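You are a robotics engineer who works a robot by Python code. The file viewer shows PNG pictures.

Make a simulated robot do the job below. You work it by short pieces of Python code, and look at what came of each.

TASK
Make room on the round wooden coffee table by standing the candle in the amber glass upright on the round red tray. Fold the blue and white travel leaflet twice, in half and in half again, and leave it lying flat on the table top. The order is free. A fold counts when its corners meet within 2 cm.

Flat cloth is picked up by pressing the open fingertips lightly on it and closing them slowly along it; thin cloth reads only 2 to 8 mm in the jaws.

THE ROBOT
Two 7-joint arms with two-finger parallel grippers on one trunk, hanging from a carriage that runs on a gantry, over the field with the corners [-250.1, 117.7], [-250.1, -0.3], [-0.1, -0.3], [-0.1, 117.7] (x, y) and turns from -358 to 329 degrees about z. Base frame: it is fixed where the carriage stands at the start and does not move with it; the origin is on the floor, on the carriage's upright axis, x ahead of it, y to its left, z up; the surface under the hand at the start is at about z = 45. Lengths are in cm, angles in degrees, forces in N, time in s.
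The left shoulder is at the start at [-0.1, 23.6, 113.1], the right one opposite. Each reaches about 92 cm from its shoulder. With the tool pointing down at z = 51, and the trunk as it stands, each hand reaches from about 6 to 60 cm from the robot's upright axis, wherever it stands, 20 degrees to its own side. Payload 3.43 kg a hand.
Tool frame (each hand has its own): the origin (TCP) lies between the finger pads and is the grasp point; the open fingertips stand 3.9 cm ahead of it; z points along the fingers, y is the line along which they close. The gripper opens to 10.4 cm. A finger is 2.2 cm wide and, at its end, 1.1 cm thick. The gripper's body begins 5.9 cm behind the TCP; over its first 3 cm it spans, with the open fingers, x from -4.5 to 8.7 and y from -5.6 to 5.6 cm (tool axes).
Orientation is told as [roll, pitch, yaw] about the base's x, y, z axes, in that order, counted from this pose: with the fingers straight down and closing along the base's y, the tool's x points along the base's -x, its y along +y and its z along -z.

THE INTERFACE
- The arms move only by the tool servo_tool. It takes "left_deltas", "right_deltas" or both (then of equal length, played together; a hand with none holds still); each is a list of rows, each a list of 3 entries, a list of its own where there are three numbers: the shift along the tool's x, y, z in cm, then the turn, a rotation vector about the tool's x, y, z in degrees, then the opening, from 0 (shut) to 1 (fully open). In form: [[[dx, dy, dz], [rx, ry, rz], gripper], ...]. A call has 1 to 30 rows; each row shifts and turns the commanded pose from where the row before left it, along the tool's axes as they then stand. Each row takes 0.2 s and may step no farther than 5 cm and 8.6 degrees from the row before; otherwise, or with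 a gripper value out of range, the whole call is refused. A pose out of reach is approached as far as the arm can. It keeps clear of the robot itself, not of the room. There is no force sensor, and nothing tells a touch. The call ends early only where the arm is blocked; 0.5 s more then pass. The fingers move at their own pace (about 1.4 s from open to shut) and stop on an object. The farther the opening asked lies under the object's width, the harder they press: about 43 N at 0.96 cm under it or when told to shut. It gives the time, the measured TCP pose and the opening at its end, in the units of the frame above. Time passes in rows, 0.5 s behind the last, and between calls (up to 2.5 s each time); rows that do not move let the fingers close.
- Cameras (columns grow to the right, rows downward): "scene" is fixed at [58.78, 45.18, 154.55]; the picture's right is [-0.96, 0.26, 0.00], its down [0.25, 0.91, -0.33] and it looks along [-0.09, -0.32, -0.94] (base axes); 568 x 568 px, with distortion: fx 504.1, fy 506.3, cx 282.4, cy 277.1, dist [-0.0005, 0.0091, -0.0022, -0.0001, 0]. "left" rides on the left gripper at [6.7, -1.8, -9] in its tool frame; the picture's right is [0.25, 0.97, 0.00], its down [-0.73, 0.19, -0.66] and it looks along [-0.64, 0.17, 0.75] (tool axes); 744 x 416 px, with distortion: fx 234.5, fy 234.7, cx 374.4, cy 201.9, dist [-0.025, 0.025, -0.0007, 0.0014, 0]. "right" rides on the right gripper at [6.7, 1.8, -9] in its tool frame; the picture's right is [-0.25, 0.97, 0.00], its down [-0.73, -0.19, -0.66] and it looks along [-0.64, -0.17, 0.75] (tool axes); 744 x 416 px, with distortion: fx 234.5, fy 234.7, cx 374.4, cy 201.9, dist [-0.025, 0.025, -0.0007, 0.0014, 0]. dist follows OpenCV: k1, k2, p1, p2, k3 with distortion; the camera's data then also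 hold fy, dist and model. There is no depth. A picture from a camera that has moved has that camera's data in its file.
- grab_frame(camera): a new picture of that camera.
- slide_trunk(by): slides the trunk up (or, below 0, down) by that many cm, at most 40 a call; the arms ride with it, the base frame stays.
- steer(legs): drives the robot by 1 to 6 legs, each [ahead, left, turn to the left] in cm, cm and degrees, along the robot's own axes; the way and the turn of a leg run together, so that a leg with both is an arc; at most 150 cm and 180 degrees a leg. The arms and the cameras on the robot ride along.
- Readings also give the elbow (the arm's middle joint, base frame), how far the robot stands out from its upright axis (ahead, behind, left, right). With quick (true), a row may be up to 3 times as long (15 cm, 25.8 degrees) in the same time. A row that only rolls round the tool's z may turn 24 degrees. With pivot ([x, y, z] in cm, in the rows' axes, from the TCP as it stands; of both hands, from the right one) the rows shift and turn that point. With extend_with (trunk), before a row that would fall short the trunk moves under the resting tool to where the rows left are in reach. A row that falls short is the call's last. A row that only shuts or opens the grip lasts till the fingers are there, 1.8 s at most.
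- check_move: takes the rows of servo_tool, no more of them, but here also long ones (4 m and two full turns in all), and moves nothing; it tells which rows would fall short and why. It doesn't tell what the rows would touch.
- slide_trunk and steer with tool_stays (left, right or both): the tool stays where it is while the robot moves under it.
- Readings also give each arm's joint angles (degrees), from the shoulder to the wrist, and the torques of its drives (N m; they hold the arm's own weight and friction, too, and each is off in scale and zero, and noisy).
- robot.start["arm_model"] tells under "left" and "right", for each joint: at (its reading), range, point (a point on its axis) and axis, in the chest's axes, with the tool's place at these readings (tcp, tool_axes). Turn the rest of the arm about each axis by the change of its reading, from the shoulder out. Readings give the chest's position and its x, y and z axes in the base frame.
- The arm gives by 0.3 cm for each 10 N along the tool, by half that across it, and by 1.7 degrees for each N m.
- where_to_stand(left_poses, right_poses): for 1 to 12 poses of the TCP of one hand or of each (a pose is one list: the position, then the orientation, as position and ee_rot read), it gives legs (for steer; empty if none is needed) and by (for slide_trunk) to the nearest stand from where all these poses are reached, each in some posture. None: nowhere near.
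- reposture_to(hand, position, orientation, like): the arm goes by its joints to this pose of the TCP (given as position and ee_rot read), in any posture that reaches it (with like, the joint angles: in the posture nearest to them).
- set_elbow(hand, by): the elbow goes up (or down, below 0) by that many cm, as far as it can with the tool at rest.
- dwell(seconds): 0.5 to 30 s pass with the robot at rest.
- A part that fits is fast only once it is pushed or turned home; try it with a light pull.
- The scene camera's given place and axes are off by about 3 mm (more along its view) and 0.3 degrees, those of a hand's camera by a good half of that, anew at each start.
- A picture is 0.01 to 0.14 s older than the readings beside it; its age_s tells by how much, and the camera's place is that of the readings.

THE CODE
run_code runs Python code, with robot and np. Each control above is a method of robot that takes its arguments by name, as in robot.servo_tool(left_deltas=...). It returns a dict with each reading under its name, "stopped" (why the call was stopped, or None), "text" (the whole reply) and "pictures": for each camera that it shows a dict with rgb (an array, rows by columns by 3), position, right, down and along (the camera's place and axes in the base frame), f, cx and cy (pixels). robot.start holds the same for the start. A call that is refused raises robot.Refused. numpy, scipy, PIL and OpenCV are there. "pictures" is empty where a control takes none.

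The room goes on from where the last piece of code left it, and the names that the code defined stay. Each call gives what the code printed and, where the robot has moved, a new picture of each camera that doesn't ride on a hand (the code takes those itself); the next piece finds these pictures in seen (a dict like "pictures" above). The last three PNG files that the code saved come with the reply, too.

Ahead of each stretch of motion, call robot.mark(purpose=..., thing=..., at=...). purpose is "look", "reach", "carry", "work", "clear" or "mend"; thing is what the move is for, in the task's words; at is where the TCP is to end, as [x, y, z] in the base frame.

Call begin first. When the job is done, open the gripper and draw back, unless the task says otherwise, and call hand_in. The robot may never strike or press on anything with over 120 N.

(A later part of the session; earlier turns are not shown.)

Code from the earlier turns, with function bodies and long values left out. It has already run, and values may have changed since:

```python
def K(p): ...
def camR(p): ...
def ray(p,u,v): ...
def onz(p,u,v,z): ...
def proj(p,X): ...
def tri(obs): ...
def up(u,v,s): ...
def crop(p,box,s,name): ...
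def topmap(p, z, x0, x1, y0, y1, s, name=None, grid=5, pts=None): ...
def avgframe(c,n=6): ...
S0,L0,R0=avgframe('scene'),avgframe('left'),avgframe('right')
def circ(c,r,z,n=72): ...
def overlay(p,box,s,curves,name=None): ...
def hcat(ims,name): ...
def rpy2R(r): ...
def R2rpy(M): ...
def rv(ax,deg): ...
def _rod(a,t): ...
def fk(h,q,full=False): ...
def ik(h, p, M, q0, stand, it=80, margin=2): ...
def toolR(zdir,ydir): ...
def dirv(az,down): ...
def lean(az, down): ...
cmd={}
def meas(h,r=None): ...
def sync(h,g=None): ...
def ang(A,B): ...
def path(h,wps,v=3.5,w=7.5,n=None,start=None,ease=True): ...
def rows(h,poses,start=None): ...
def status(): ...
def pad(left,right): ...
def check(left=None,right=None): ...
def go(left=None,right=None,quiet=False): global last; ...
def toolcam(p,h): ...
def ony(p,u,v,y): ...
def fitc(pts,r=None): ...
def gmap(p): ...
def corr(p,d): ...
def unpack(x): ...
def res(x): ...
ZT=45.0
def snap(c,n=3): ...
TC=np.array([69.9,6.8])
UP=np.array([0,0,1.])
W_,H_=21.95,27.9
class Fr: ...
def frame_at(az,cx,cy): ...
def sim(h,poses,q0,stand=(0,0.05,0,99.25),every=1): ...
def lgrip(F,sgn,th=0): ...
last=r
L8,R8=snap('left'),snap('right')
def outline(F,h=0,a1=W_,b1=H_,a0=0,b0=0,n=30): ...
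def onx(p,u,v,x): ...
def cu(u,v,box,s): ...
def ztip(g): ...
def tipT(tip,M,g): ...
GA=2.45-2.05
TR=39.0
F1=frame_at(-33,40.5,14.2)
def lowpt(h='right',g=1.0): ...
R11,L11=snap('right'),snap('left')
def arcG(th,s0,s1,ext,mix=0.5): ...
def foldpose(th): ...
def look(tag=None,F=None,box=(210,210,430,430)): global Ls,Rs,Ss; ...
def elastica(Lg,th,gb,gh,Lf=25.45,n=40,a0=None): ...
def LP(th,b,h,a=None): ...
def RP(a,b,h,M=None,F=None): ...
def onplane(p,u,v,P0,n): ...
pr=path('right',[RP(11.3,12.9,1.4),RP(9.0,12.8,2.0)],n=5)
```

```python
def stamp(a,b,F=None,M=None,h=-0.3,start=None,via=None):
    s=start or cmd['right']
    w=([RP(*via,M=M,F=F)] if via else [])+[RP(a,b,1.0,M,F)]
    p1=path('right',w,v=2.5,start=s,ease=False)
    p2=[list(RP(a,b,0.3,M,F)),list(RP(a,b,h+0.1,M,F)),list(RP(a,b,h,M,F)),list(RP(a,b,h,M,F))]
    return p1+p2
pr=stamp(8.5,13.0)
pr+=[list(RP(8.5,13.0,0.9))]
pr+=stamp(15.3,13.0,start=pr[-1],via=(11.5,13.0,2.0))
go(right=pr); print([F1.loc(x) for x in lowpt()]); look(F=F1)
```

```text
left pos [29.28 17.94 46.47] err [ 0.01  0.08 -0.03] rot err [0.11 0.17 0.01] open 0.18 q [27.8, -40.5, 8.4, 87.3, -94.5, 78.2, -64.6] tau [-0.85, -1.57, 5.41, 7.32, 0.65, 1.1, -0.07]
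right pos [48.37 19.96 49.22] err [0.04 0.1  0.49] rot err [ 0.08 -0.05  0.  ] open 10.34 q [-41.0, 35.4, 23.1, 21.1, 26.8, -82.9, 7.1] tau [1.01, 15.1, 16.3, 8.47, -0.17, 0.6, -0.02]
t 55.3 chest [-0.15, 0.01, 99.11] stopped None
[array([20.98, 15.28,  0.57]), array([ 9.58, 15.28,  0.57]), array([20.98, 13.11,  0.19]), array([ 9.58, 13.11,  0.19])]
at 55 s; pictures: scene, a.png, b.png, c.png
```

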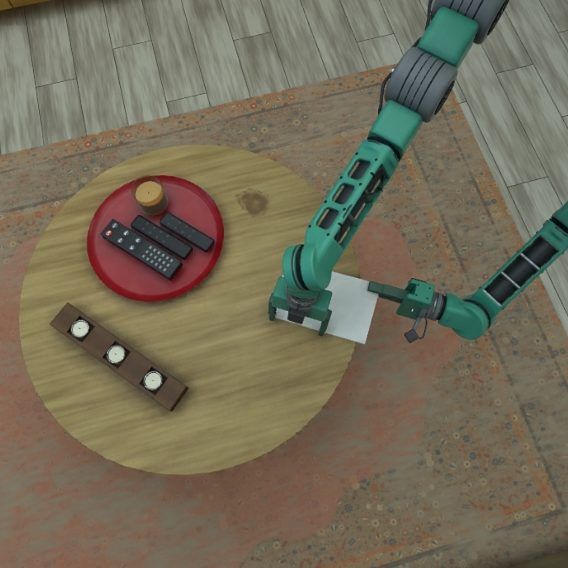

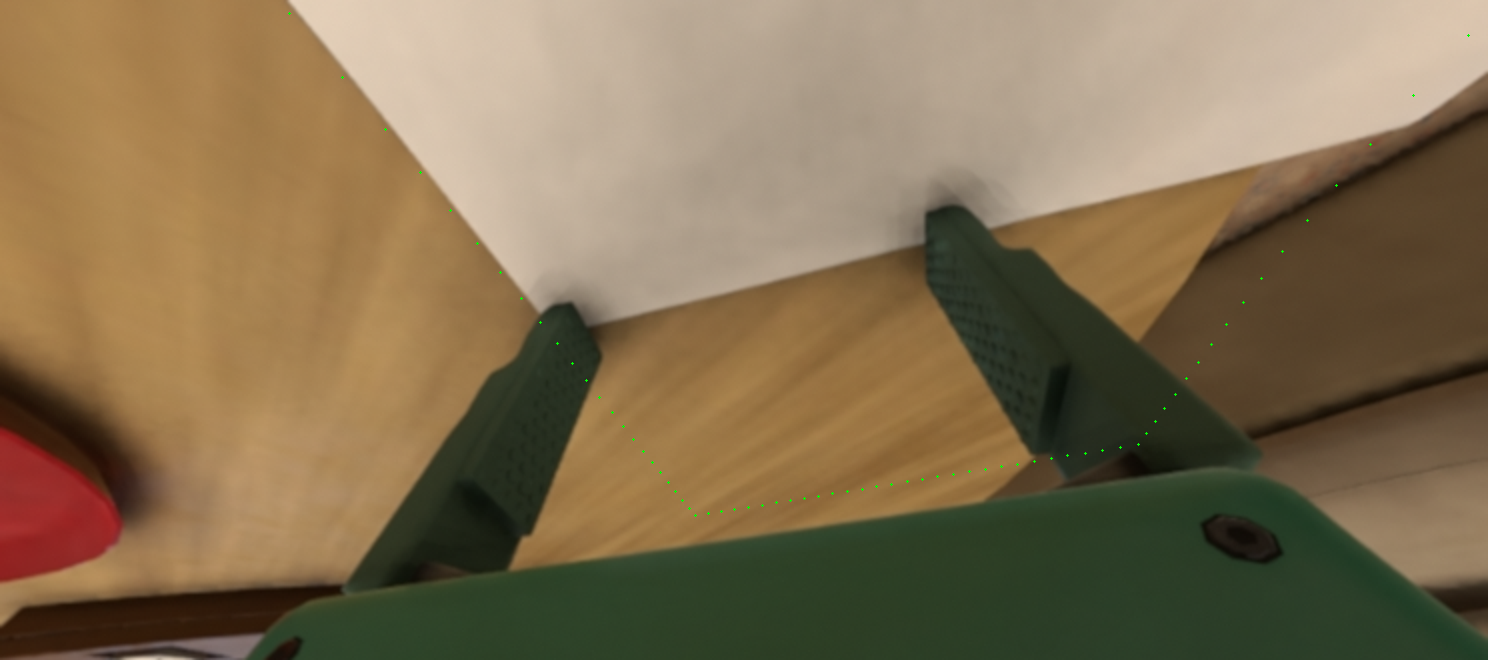

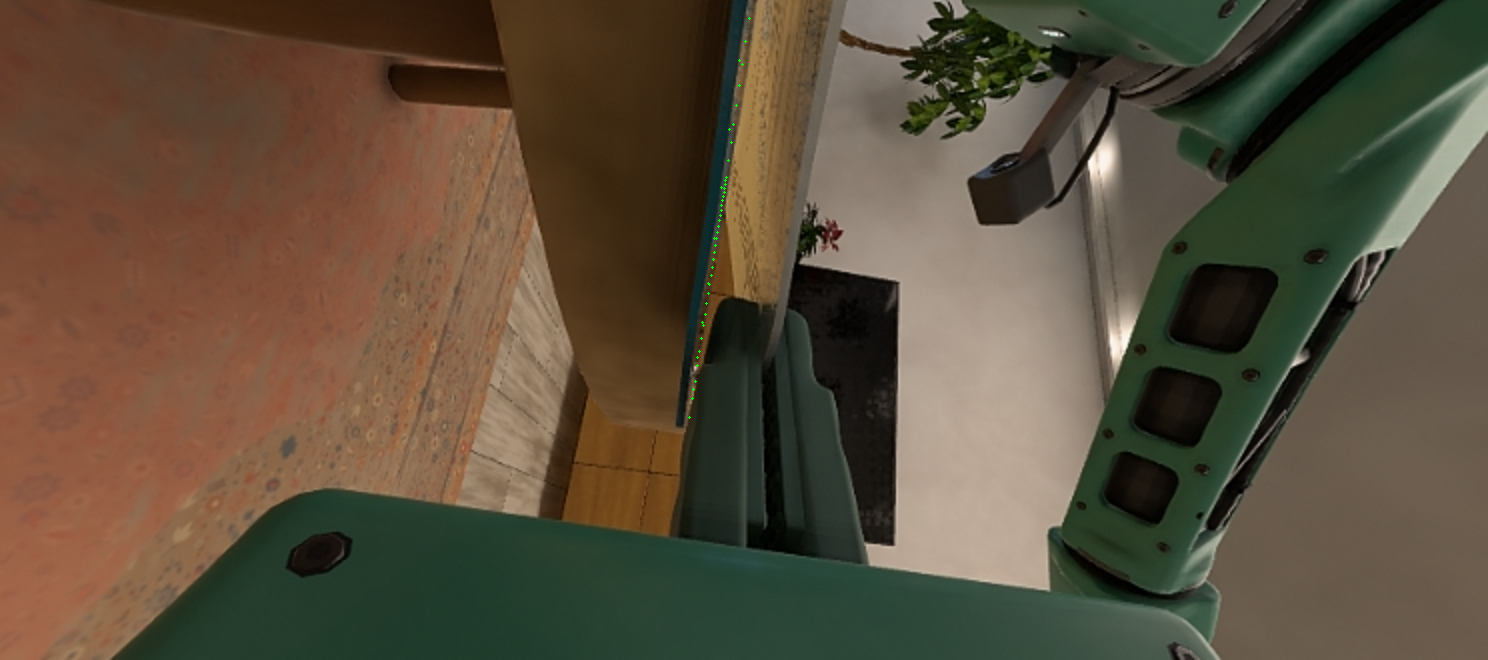

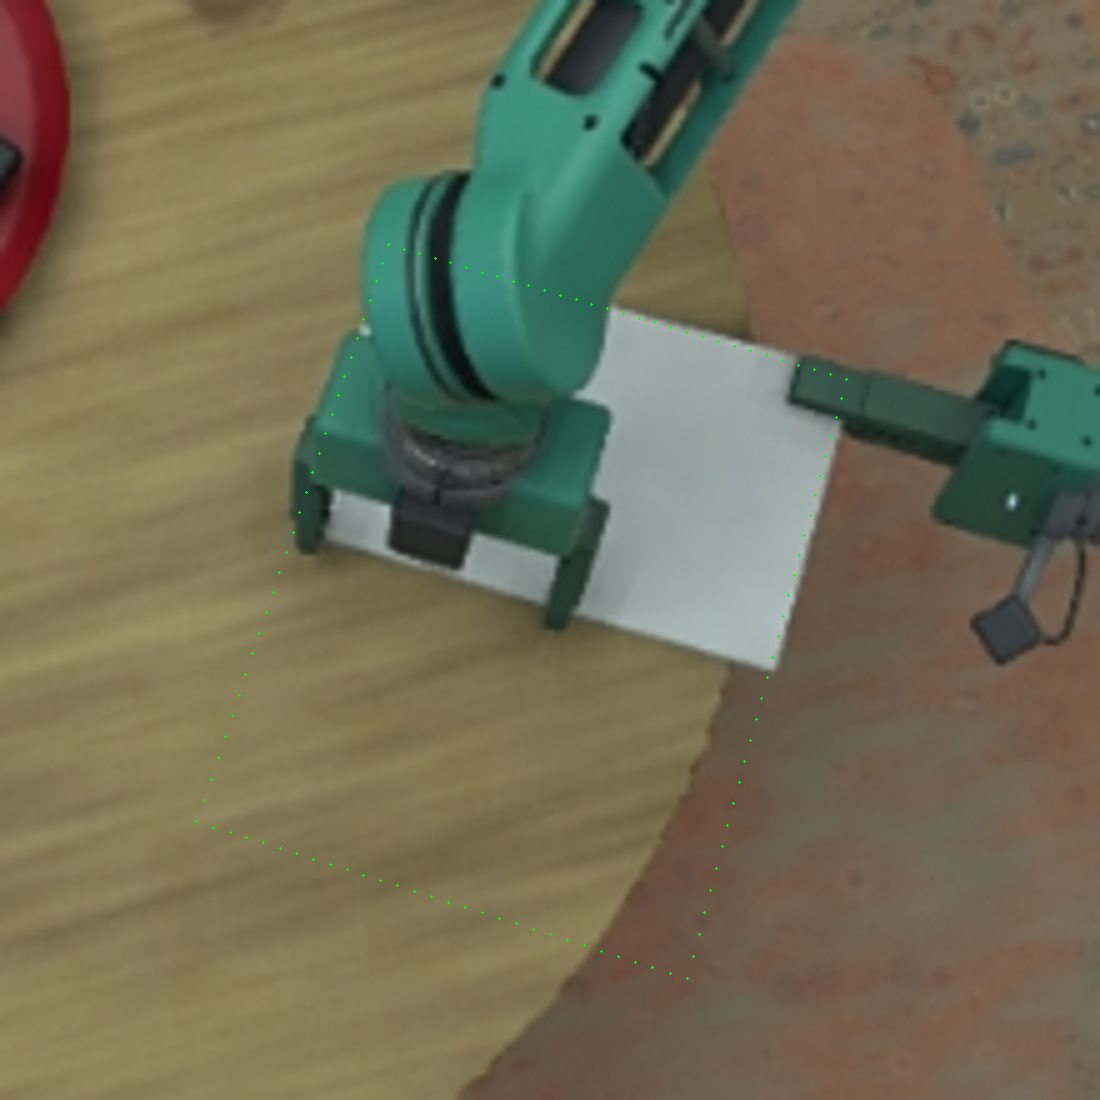

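```python
RT=toolcam(snap('right',1),'right'); RT['position']=np.array([6.7,1.8,-9.])
for nm,uvs in [(10.35,[(927,212),(570,303)]),(9.37,[(910,219),(584,302)]),(7.12,[(873,236),(605,300)]),(6.28,[(855,243),(627,299)])]:
    print(nm,[onx(RT,*up(*q,2),1.1) for q in uvs])
W2,H2=13.9,21.95
F20=Fr(F1.P(W_-0.1,0.1),57.0)
GB2=H2-1.35
def swing(n=24,direction=-1):
    out=[];A=F1.P(0,0)
    p_s=F1.P(GA-4.6,1.35,1.9); p_e=F20.P(GA-5.2,GB2,0.6)
    def polar(p): d=p-A; return np.hypot(d[0],d[1]),np.arctan2(d[1],d[0])%(2*np.pi),p[2]
    a,b=np.array(polar(p_s)),np.array(polar(p_e))
    for i in range(1,n+1):
        u=i/n; r,t,z=a*(1-u)+b*u; r+=1.5*np.sin(np.pi*u); Fm=Fr((0,0),-33+90*u)
        out.append([np.array([A[0]+r*np.cos(t),A[1]+r*np.sin(t),z]),lgrip(Fm,-1,184*(1-u) if direction<0 else 184+176*u),0.09+0.36*u])
    return out
for az2 in(5,15):
    F2=frame_at(az2,35.5,3.0); print('az2',az2,F2.A,F2.P(0,H2))
    sw=swing()
    pa=path('left',[(F20.P(GA,GB2,0.1),None,None),(F2.P(GA,GB2,1.6),lgrip(F2,-1),0)],start=sw[-1])
    fold=[[F2.P(GA,11+9.6*np.cos(np.radians(t)),8*np.sin(np.radians(t))+2),lgrip(F2,-1,t),0] for t in np.arange(7.5,196,7.5)]
    sim('left',sw+pa+fold,last['left_joint angles'],every=5)
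```

```text
10.35 [array([1.1 , 5.38, 4.22]), array([ 1.1 , -5.54,  4.16])]
9.37 [array([1.1 , 4.88, 4.04]), array([ 1.1 , -4.99,  3.97])]
7.12 [array([1.1 , 3.77, 3.54]), array([ 1.1 , -4.21,  3.73])]
6.28 [array([1.1 , 3.26, 3.38]), array([ 1.1 , -3.42,  3.42])]
az2 5 [34.8   0.72 45.  ] [32.88 22.58 45.  ]
0 [25.  20.3 46.8] [  49.  -45.    8.   90. -112.   96.  -63.] 0.0
5 [23.  18.9 46.6] [-24. -53.   7.  92.   5.  54. -76.] 0.0
10 [22.1 16.4 46.3] [-85. -44.   9.  87.  55. 113. -99.] 0.0
15 [23.  13.9 46. ] [-79. -30.   9.  79.  51. 130. -76.] 0.0
20 [25.2 12.5 45.8] [-69. -15.   8.  69.  44. 145. -50.] 0.0
25 [28.5 15.2 45.2] [-58.  -8.   4.  65.  45. 145. -26.] 0.0
30 [32.4 20.1 45.3] [-46. -26.   3.  82.  55.  94.   5.] 0.0
35 [33.4 21.3 46.6] [-19. -37.   1.  92.  26.  48.  46.] 0.0
40 [33.6 19.3 51.9] [-27. -44.   6. 100.  41.  48.  -6.] 0.0
45 [34.  14.2 54.7] [-42. -44.  12. 101.  55.  59. -63.] 0.0
50 [34.6  8.1 54.4] [ -53.  -38.   15.   93.   59.   70. -110.] 0.0
55 [35.   3.4 51. ] [ -58.  -29.   16.   81.   58.   77. -148.] 0.0
60 [35.1  2.2 46. ] [ -60.  -36.   57.   30.   49.   83. -170.] 0.0
61 [35.   2.5 44.9] [ -59.  -33.   71.    5.   45.   87. -170.] 0.0
az2 15 [36.39 -5.29 45.  ] [30.71 15.92 45.  ]
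0 [25.  20.3 46.8] [  49.  -45.    8.   90. -112.   96.  -63.] 0.0
5 [23.  18.9 46.6] [-24. -53.   7.  92.   5.  54. -76.] 0.0
10 [22.1 16.4 46.3] [-85. -44.   9.  87.  55. 113. -99.] 0.0
15 [23.  13.9 46. ] [-79. -30.   9.  79.  51. 130. -76.] 0.0
20 [25.2 12.5 45.8] [-69. -15.   8.  69.  44. 145. -50.] 0.0
25 [28.9 15.9 45.2] [-56.  -9.   4.  66.  46. 142. -24.] 0.0
30 [31.2 16.1 45.6] [-55. -24.   3.  80.  55. 102.  -1.] 0.0
35 [31.5 14.4 49.1] [-54. -34.   5.  91.  55.  85. -10.] 0.0
40 [32.4 11.1 53.3] [-57. -35.  10.  95.  58.  87. -57.] 0.0
45 [33.9  5.4 55. ] [ -61.  -29.   14.   89.   59.   91. -101.] 0.0
50 [35.4 -0.2 53.3] [ -63.  -18.   15.   77.   58.   94. -139.] 0.0
55 [36.3 -3.5 49.1] [ -64.   -9.   16.   59.   56.   96. -170.] 0.0
58 [36.4 -3.8 46. ] [ -64.  -10.   53.    4.   51.   97. -170.] 1.3
59 [36.3 -3.5 44.9] [ -63.   -8.   49.    4.   49.   95. -170.] 3.0
at 55 s; pictures: none, as the robot has not moved
```

```python
print(robot.grab_frame(camera='scene')['text'][:60])
for az2 in(-3,-10):
    F2=frame_at(az2,35.5,3.0); print('az2',az2,F2.A,F2.P(0,H2))
    sw=swing()
    pa=path('left',[(F20.P(GA,GB2,0.1),None,None),(F2.P(GA,GB2,1.6),lgrip(F2,-1),0)],start=sw[-1])
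    fold=[[F2.P(GA,11+9.6*np.cos(np.radians(t)),8*np.sin(np.radians(min(t,180)))+2.2),lgrip(F2,-1,t),0] for t in np.arange(7.5,196,7.5)]
    sim('left',sw+pa+fold,last['left_joint angles'],every=8)
p0,M0,_=cmd['left']
pe=F1.P(GA-4.6,1.35,1.9)
robot.mark(purpose='clear',thing='travel leaflet',at=pe.round(1).tolist())
pl=[[p0,M0,0.09]]+path('left',[(p0+0.3*UP-1.0*F1.e1,M0,0.09),(pe,M0,0.09)],v=1.5,start=[p0,M0,0.09])
go(left=pl); look(F=F1)
```

```text
taken
az2 -3 [34.29  5.66 45.  ] [35.44 27.58 45.  ]
0 [25.  20.3 46.8] [  49.  -45.    8.   90. -112.   96.  -63.] 0.0
8 [22.3 17.4 46.4] [ -83.  -49.    9.   89.   54.  103. -106.] 0.0
16 [23.4 13.5 46. ] [-77. -27.   9.  78.  50. 133. -71.] 0.0
24 [27.1 13.  45.5] [-62.  -7.   6.  63.  40. 154. -33.] 0.0
32 [34.9 25.  45.6] [-18. -33.   1.  87.  36.  55.  36.] 0.0
40 [35.7 24.9 51.2] [ 10. -40.   1. 101. -35.  34.  74.] 0.0
48 [35.3 16.6 55.2] [-23. -44.   5. 107.  36.  34. -49.] 0.0
56 [34.8  8.3 51.2] [ -47.  -36.    9.   93.   52.   57. -132.] 0.0
62 [34.8  7.4 47.2] [ -49.  -42.   34.   65.   45.   63. -170.] 0.0
az2 -10 [34.42 10.01 45.  ] [38.23 31.63 45.  ]
0 [25.  20.3 46.8] [  49.  -45.    8.   90. -112.   96.  -63.] 0.0
8 [22.3 17.4 46.4] [ -83.  -49.    9.   89.   54.  103. -106.] 0.0
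16 [23.4 13.5 46. ] [-77. -27.   9.  78.  50. 133. -71.] 0.0
24 [27.1 12.9 45.5] [-62.  -7.   6.  63.  40. 154. -33.] 0.0
32 [36.3 27.1 45.5] [ -8. -31.   1.  87.  26.  47.  46.] 0.0
40 [38.3 29.5 50.3] [ 29. -32.   3.  94. -77.  53. 107.] 0.0
48 [36.9 22.  55.1] [  8. -40.   0. 109. -50.  31.  38.] 0.0
56 [35.4 13.3 52.1] [-25. -36.  -3. 105.  24.  33. -90.] 0.0
63 [35.1 11.6 47.2] [ -31.  -30.   -5.   94.   25.   42. -146.] 0.0
left pos [25.21 20.26 47.07] err [-0.2  -0.11  0.17] rot err [0.11 0.17 0.01] open 0.94 q [48.4, -43.2, 8.0, 89.7, -115.7, 99.6, -70.4] tau [-0.16, -2.54, 5.36, 7.81, 0.82, 1.15, 0.02]
right pos [48.36 19.79 49.2 ] err [ 0.03 -0.07  0.47] rot err [ 0.17 -0.11 -0.1 ] open 10.34 q [-41.0, 35.5, 23.0, 21.1, 26.7, -82.8, 7.1] tau [0.11, 14.38, 16.09, 8.89, -0.1, 0.31, -0.06]
t 57.5 chest [-0.14, 0.02, 99.1] stopped None
at 57 s; pictures: scene, a.png, b.png, c.png
```

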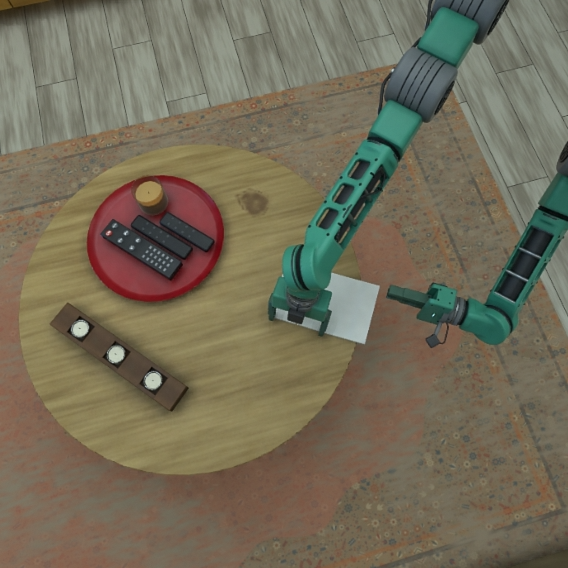

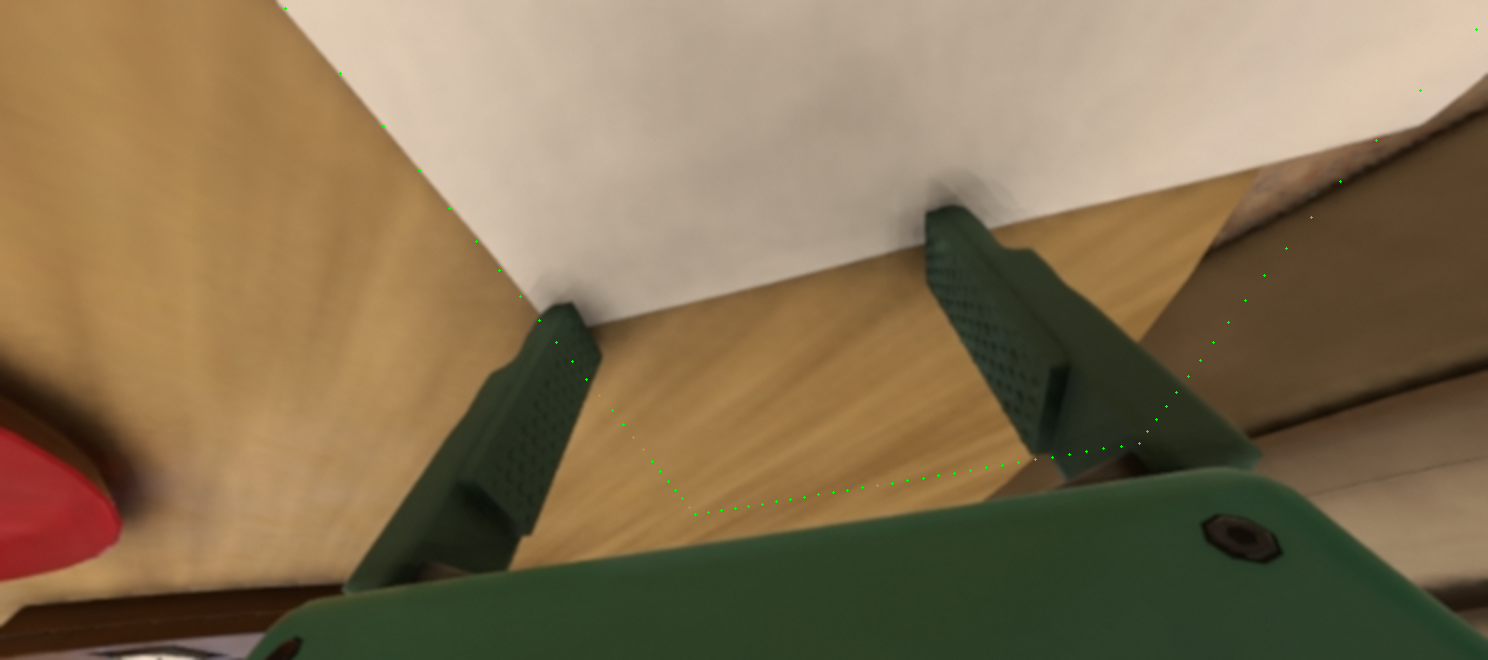

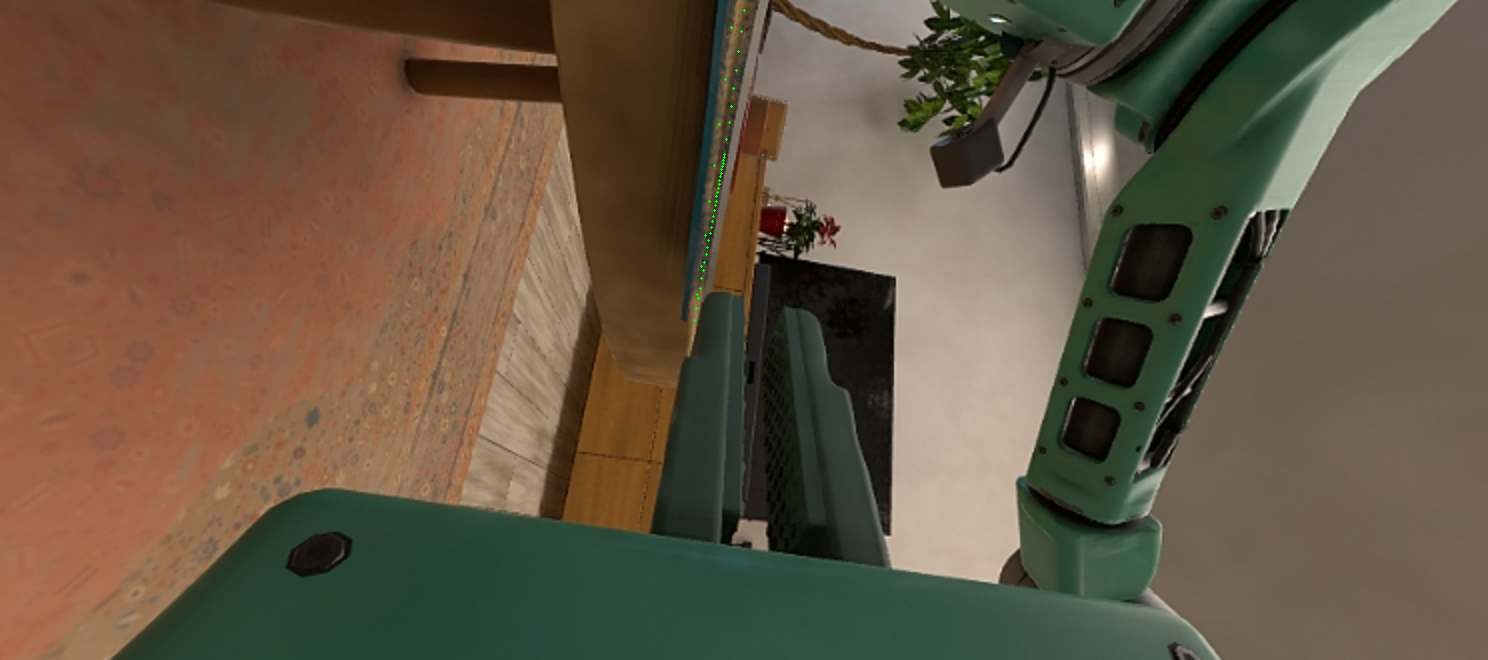

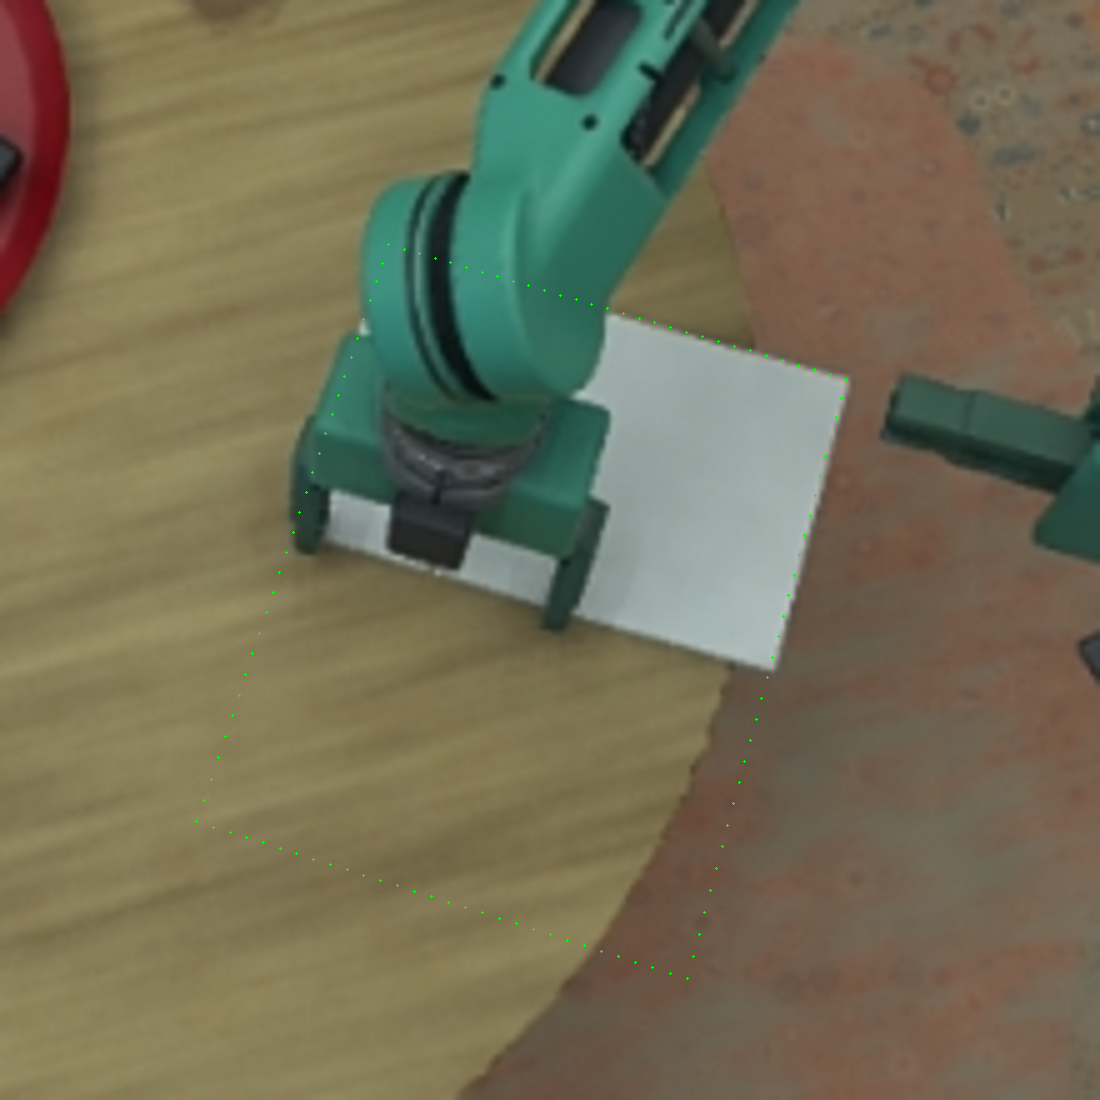

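```python
F2=frame_at(-8,35.5,3.0); print(F2.A,F2.P(0,H2),F2.P(W2,0),F2.P(W2,H2))
def swing(n=27,pitch=28):
    out=[];A=F1.P(0,0)
    p_s=cmd['left'][0]; p_e=F20.P(GA-4.8,GB2,0.3)
    def polar(p): d=p-A; return np.hypot(d[0],d[1]),np.arctan2(d[1],d[0])%(2*np.pi),p[2]
    a,b=np.array(polar(p_s)),np.array(polar(p_e)); e=0.1
    for i in range(1,n+1):
        u=i/n; u=u*u/(2*e*(1-e)) if u<e else (1-(1-u)**2/(2*e*(1-e)) if u>1-e else (u-e/2)/(1-e))
        r,t,z=a*(1-u)+b*u; s=np.sin(np.pi*u); r+=0.8*s; z+=3*s; Fm=Fr((0,0),-33+90*u)
        out.append([np.array([A[0]+r*np.cos(t),A[1]+r*np.sin(t),z]),rv(Fm.e2,pitch*s)@lgrip(Fm,-1,184*(1-u)),0.09+0.21*u])
    return out
sw=swing(n=30)
al=[cmd['left']]+sw; print(max(ang(al[i][1],al[i+1][1]) for i in range(len(sw))))
sim('left',sw,last['left_joint angles'],every=3)
G2=6.0/10.4
def RQ(a,b,h,dn,g=G2,F=None):
    F=F or F2; M=lean(F.az+90,dn); return (tipT(F.P(a,b,h)-1.1*M[:,0],M,g),M,g)
p0,M0,_=cmd['right']
pr=path('right',[(p0+2.5*UP,M0,1.0),RQ(9.0,6.0,7.0,55)],v=2.5)
sim('right',pr,last['right_joint angles'],every=3)
check(left=sw,right=pr)
```

```text
[34.33  8.77 45.  ] [37.38 30.51 45.  ] [48.09  6.84 45.  ] [51.15 28.57 45.  ]
8.881575850083284
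0 [25.4 20.3 46.9] [  49.  -43.    8.   90. -116.   99.  -69.] 0.0
3 [24.6 19.9 47.6] [  44.  -53.   10.   98. -107.   80.  -44.] 0.0
6 [23.8 19.1 48.4] [  9. -63.  11. 107. -64.  32. -19.] 0.0
9 [23.2 18.  48.9] [ -48.  -64.   10.  114.   79.   46. -119.] 0.0
12 [23.  16.8 49.1] [ -65.  -60.   13.  114.   89.   74. -112.] 0.0
15 [23.2 15.5 49. ] [-70. -53.  14. 111.  88.  92. -98.] 0.0
18 [23.7 14.4 48.5] [-71. -45.  14. 104.  82. 107. -81.] 0.0
21 [24.6 13.5 47.7] [-70. -34.  13.  95.  71. 121. -65.] 0.0
24 [25.6 12.9 46.7] [-67. -23.  10.  82.  58. 135. -49.] 0.0
27 [26.7 12.7 45.6] [-63. -10.   7.  66.  44. 150. -36.] 0.0
29 [26.9 12.7 45.3] [-62.  -7.   6.  62.  40. 154. -33.] 0.0
0 [48.3 19.9 49.6] [-41.  34.  25.  22.  27. -84.   8.] 0.0
3 [47.6 18.6 53.5] [-38.  15.  39.  35.  36. -87.  -5.] 0.0
6 [44.5 13.5 55.2] [-31.  -7.  48.  53.  52. -88. -26.] 0.0
7 [44.  12.6 55.2] [-30.  -9.  49.  55.  54. -88. -30.] 0.0
every row is in reach
at 57 s; pictures: scene
```

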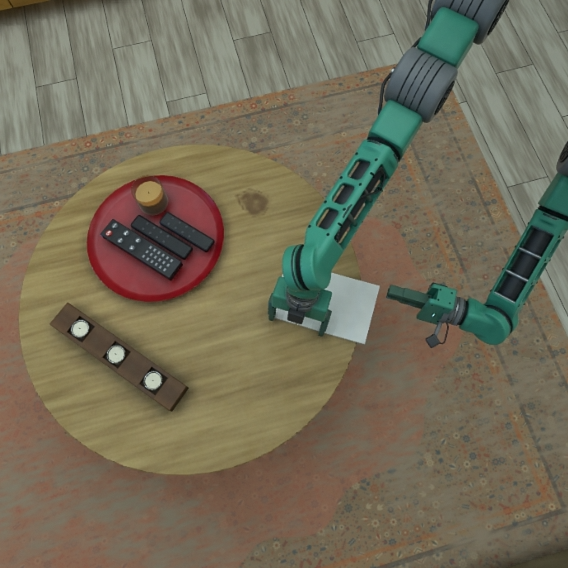

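```python
sw=swing(n=30,pitch=10)
al=[cmd['left']]+sw; print(max(ang(al[i][1],al[i+1][1]) for i in range(len(sw))))
sim('left',sw,last['left_joint angles'],every=2)
r=check(left=sw,right=pr)
if 'every row is in reach' in r['text'] and max(ang(al[i][1],al[i+1][1]) for i in range(len(sw)))<8.6:
    robot.mark(purpose='reach',thing='travel leaflet',at=F20.P(GA,GB2,0.1).round(1).tolist())
    go(left=sw,right=pr)
    Ls,Rs,Ss=snap('left'),snap('right'),snap('scene'); cv=[outline(F20,0.2,W2,H2)]
    overlay(Rs,(0,0,744,330),2,cv,'a.png'); overlay(Ls,(186,0,558,300),4,cv+[circ(TC,TR,ZT,720)],'b.png'); topmap(Ss,ZT,15,65,-5,40,22,'c.png',pts=cv[0])
```

```text
8.087488213286724
0 [25.4 20.3 46.9] [  49.  -43.    8.   89. -115.   99.  -70.] 0.0
2 [24.9 20.1 47.3] [  48.  -48.    9.   92. -110.   92.  -58.] 0.0
4 [24.3 19.6 47.9] [ 41. -54.   9.  96. -98.  78. -42.] 0.0
6 [23.8 19.1 48.4] [ 15. -58.   9. 100. -60.  50. -35.] 0.0
8 [23.4 18.4 48.8] [-45. -60.  11. 101.  43.  53. -98.] 0.0
10 [23.1 17.6 49. ] [ -71.  -59.   13.  101.   63.   81. -108.] 0.0
12 [23.  16.8 49.1] [ -78.  -55.   14.  100.   66.   95. -104.] 0.0
14 [23.1 15.9 49.1] [-79. -51.  14.  99.  67. 104. -97.] 0.0
16 [23.3 15.1 48.9] [-78. -46.  14.  96.  65. 112. -89.] 0.0
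18 [23.7 14.4 48.5] [-76. -40.  14.  92.  62. 119. -79.] 0.0
20 [24.2 13.8 48. ] [-74. -34.  14.  87.  59. 126. -70.] 0.0
22 [24.9 13.3 47.4] [-71. -27.  12.  81.  55. 133. -60.] 0.0
24 [25.6 12.9 46.7] [-68. -20.  11.  74.  50. 140. -50.] 0.0
26 [26.3 12.7 45.9] [-65. -13.   9.  67.  44. 148. -40.] 0.0
28 [26.8 12.7 45.4] [-63.  -8.   7.  61.  40. 154. -34.] 0.0
29 [26.9 12.7 45.3] [-62.  -7.   7.  61.  40. 154. -33.] 0.0
every row is in reach
STOPPED time: 61.3
left_position: [23.97, 17.05, 48.53]
left_ee_rot: [76.9, -54.7, -83.8]
left_opening: 1.79
left_joint angles: [-61.9, -56.5, 7.5, 103.4, 57.2, 69.4, -106.5]
left_joint torques: [0.18, -8.17, 3.32, 8.37, -1.06, 0.47, 0.05]
left_elbow: [-11.13, 43.93, 76.55]
right_position: [44.14, 12.09, 55.08]
right_ee_rot: [-0.1, -35.0, 81.7]
right_opening: 6.05
right_joint angles: [-29.5, -9.3, 48.9, 55.9, 54.2, -88.3, -28.9]
right_joint torques: [-0.82, 12.45, 20.2, 13.39, 0.69, 0.51, 0.0]
right_elbow: [9.1, -18.54, 72.71]
left joints allow a turn about the tool's z of: [60.0, -280.0]
right joints allow a turn about the tool's z of: [210.0, -140.0]
trunk travel left (down, up): [-0.1, 63.9]
robot x, y, heading: [-0.13, 0.25, 0.1]
stands out: [49.6, 18.0, 52.2, 33.5]
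chest position: [0.23, -0.27, 98.82]
chest axes: [[1.0, -0.0001, 0.0024], [0.0001, 1.0, -0.002], [-0.0024, 0.002, 1.0]]
stopped in row 12 (left hand): the arm was blocked; the commanded pose is now the measured one
left pos [23.97 17.05 48.53] err [-2.94  4.39  3.23] rot err [114.58  61.44 -42.26] open 1.79 q [-61.9, -56.5, 7.5, 103.4, 57.2, 69.4, -106.5] tau [0.18, -8.17, 3.32, 8.37, -1.06, 0.47, 0.05]
right pos [44.14 12.09 55.08] err [ 0.19 -0.49 -0.1 ] rot err [-0.01 -0.08 -0.36] open 6.05 q [-29.5, -9.3, 48.9, 55.9, 54.2, -88.3, -28.9] tau [-0.82, 12.45, 20.2, 13.39, 0.69, 0.51, 0.0]
t 61.3 chest [0.23, -0.27, 98.82] stopped stopped in row 12 (left hand): the arm was blocked; the commanded pose is now the measured one
at 62 s; pictures: scene, a.png, b.png, c.png
```

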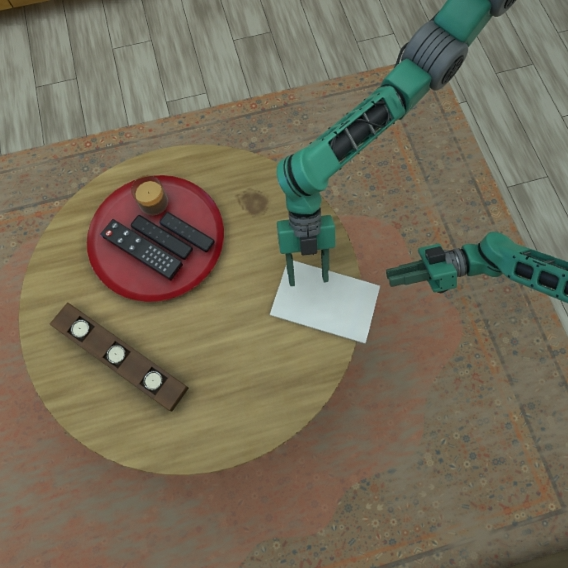

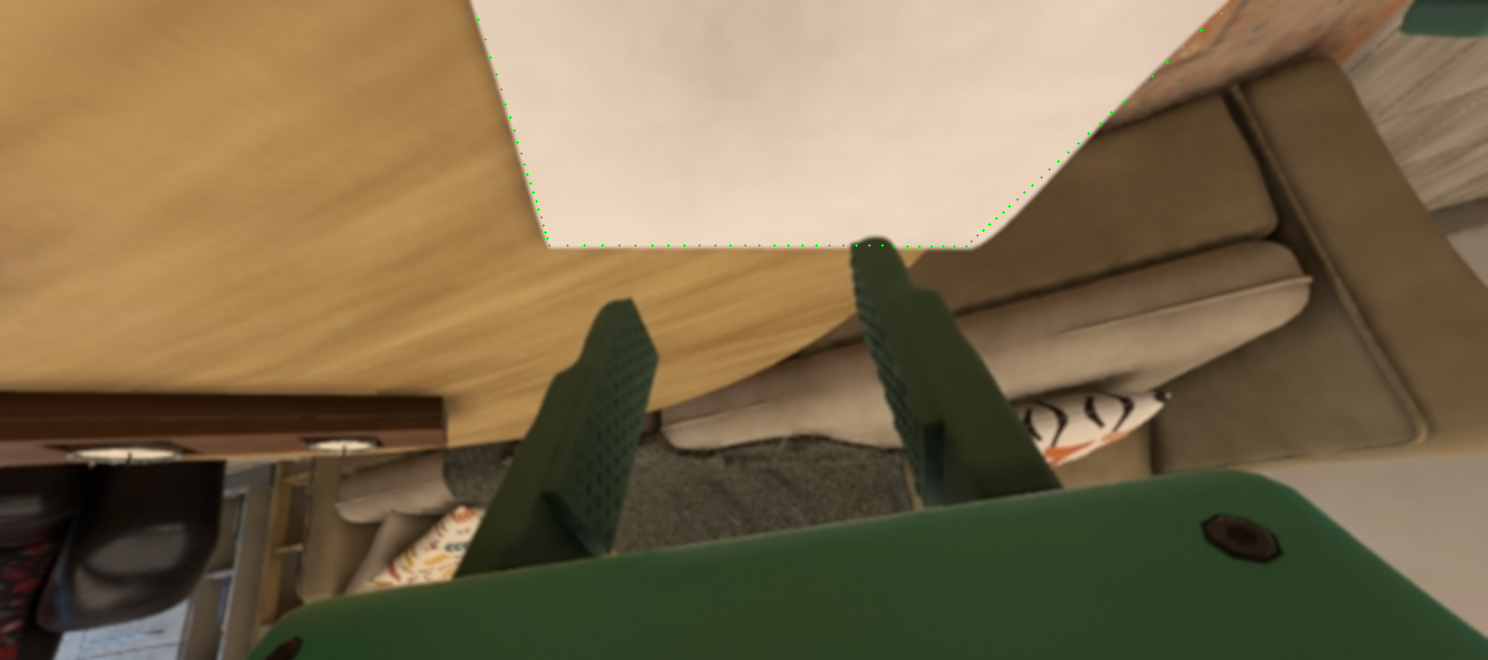

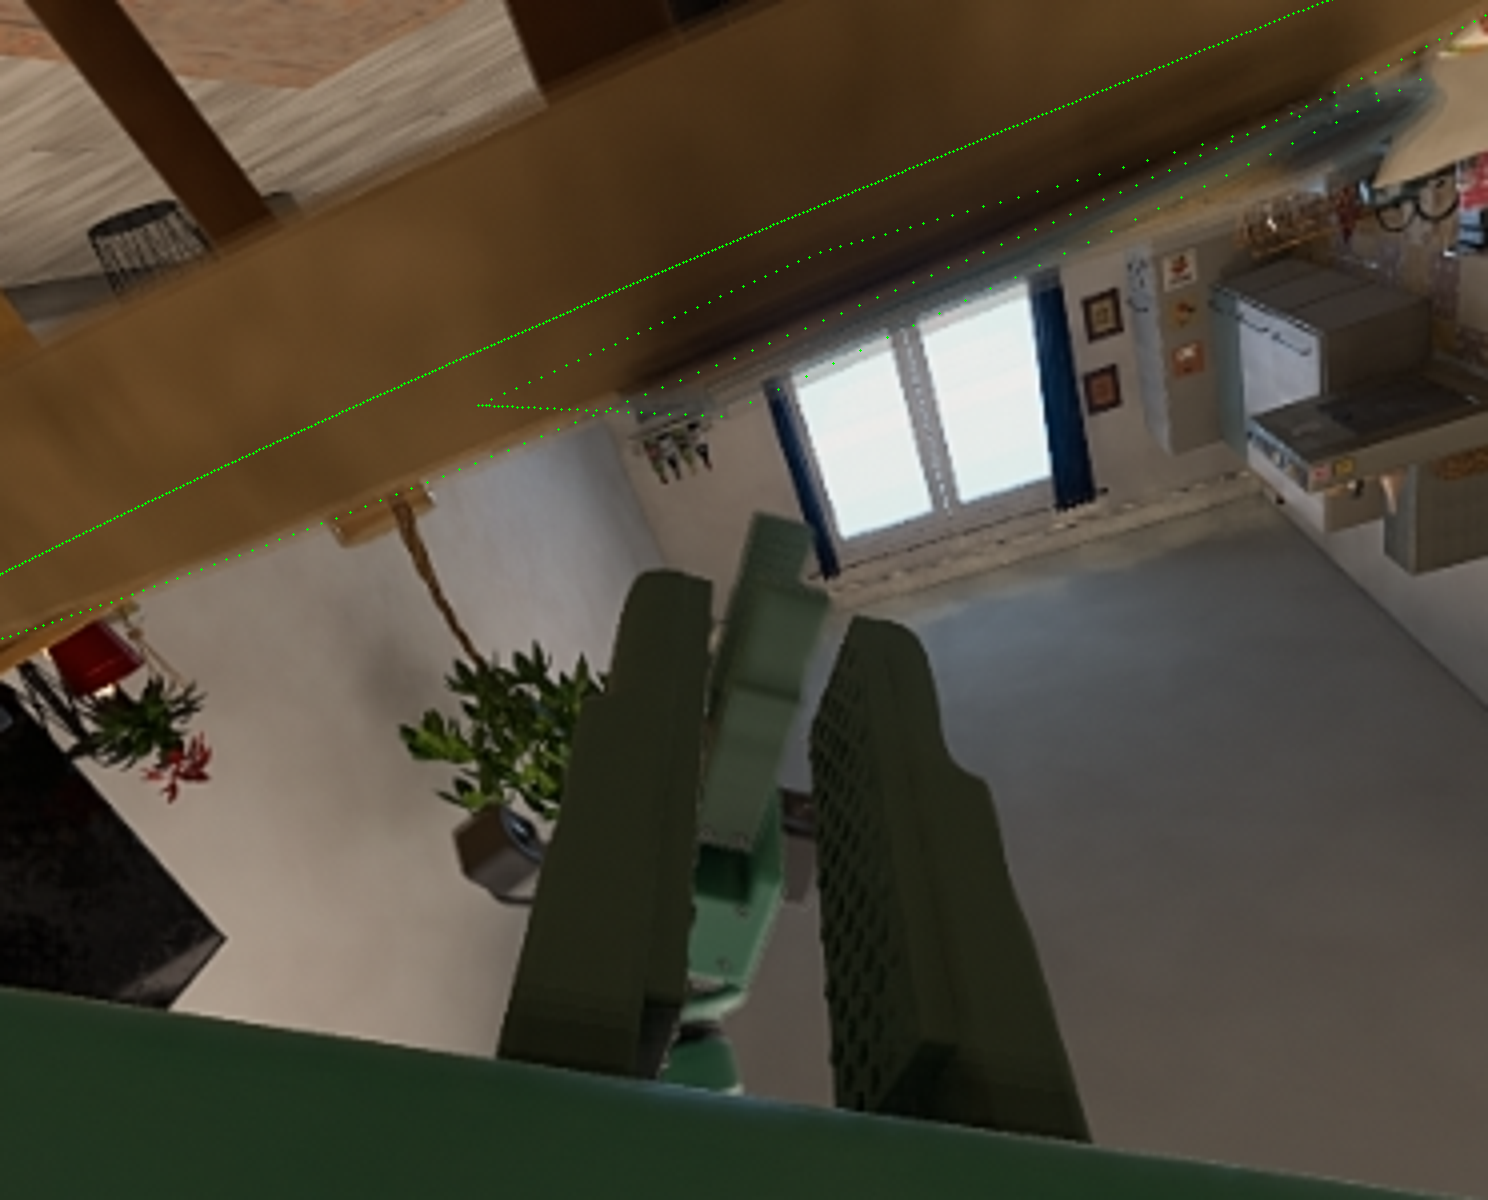

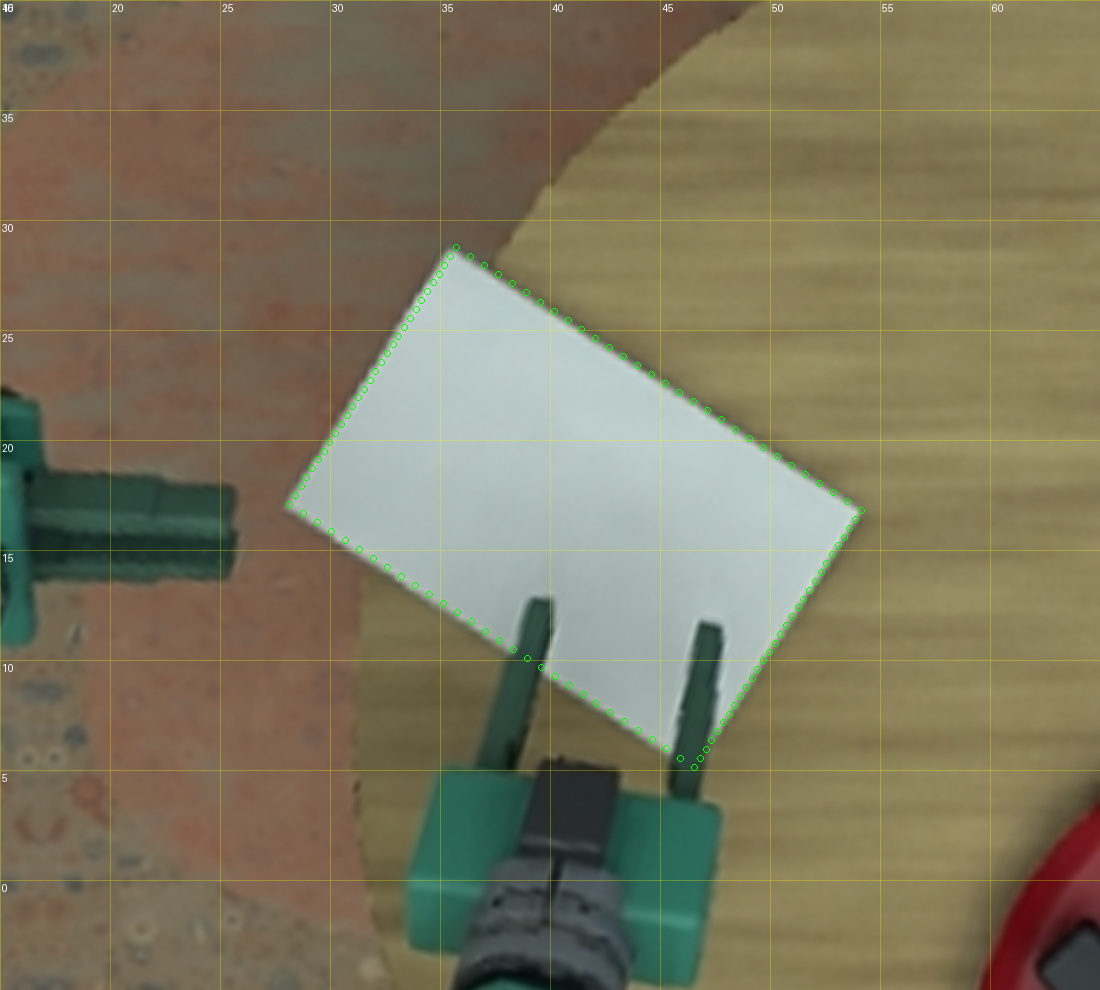

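```python
Ss,Rs,Ls=snap('scene'),snap('right'),snap('left')
print(Ls['position'],Rs['position'])
E=np.array([[-11,44,76.5],[-4.4,46,76],[-4,52,76],[-4,50,45],[-4,50,0]])
print(proj(Ss,E)); print(proj(Rs,E))
overlay(Rs,(0,0,744,416),2,[E],'a.png'); overlay(Ss,(0,0,568,568),2,[E],'b.png')
sync('left',1.79/10.4); sync('right',G2)
print(R2rpy(sw[9][1]),R2rpy(sw[10][1]),R2rpy(sw[11][1]),[round(ang(cmd['left'][1],s_[1]),1) for s_ in sw[7:14]])
for nm,p in(('R8',R8),('R11',R11),('R0',R0)): print(nm,proj(p,E).round().tolist())
```

```text
[14.27 19.97 42.59] [41.03  2.   58.62]
[[703.27 316.72]
 [669.68 340.39]
 [687.31 378.19]
 [571.79 388.68]
 [489.96 406.17]]
[[4613.82 1085.36]
 [1810.96  560.54]
 [1176.13  412.24]
 [ 822.27   91.77]
 [ 667.41 -132.07]]
[ 76.   -53.1  -83.39] [ 72.17 -59.52 -75.84] [ 66.56 -65.76 -66.43] [np.float64(17.3), np.float64(9.4), np.float64(1.7), np.float64(6.8), np.float64(14.7), np.float64(22.7), np.float64(30.7)]
R8 [[998405228.0, 134752671.0], [237119.0, 39902.0], [30367.0, 5199.0], [3330.0, -759.0], [1277.0, -874.0]]
R11 [[-2637691.0, -579733.0], [3304688350.0, 849632360.0], [1291285.0, 323355.0], [18702.0, -4124.0], [2308.0, -1925.0]]
R0 [[-192.0, 914.0], [-652.0, 1286.0], [-879.0, 1389.0], [7441740175293.0, -10482252040332.0], [1409.0, -1901.0]]
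at 62 s; pictures: a.png, b.png
```

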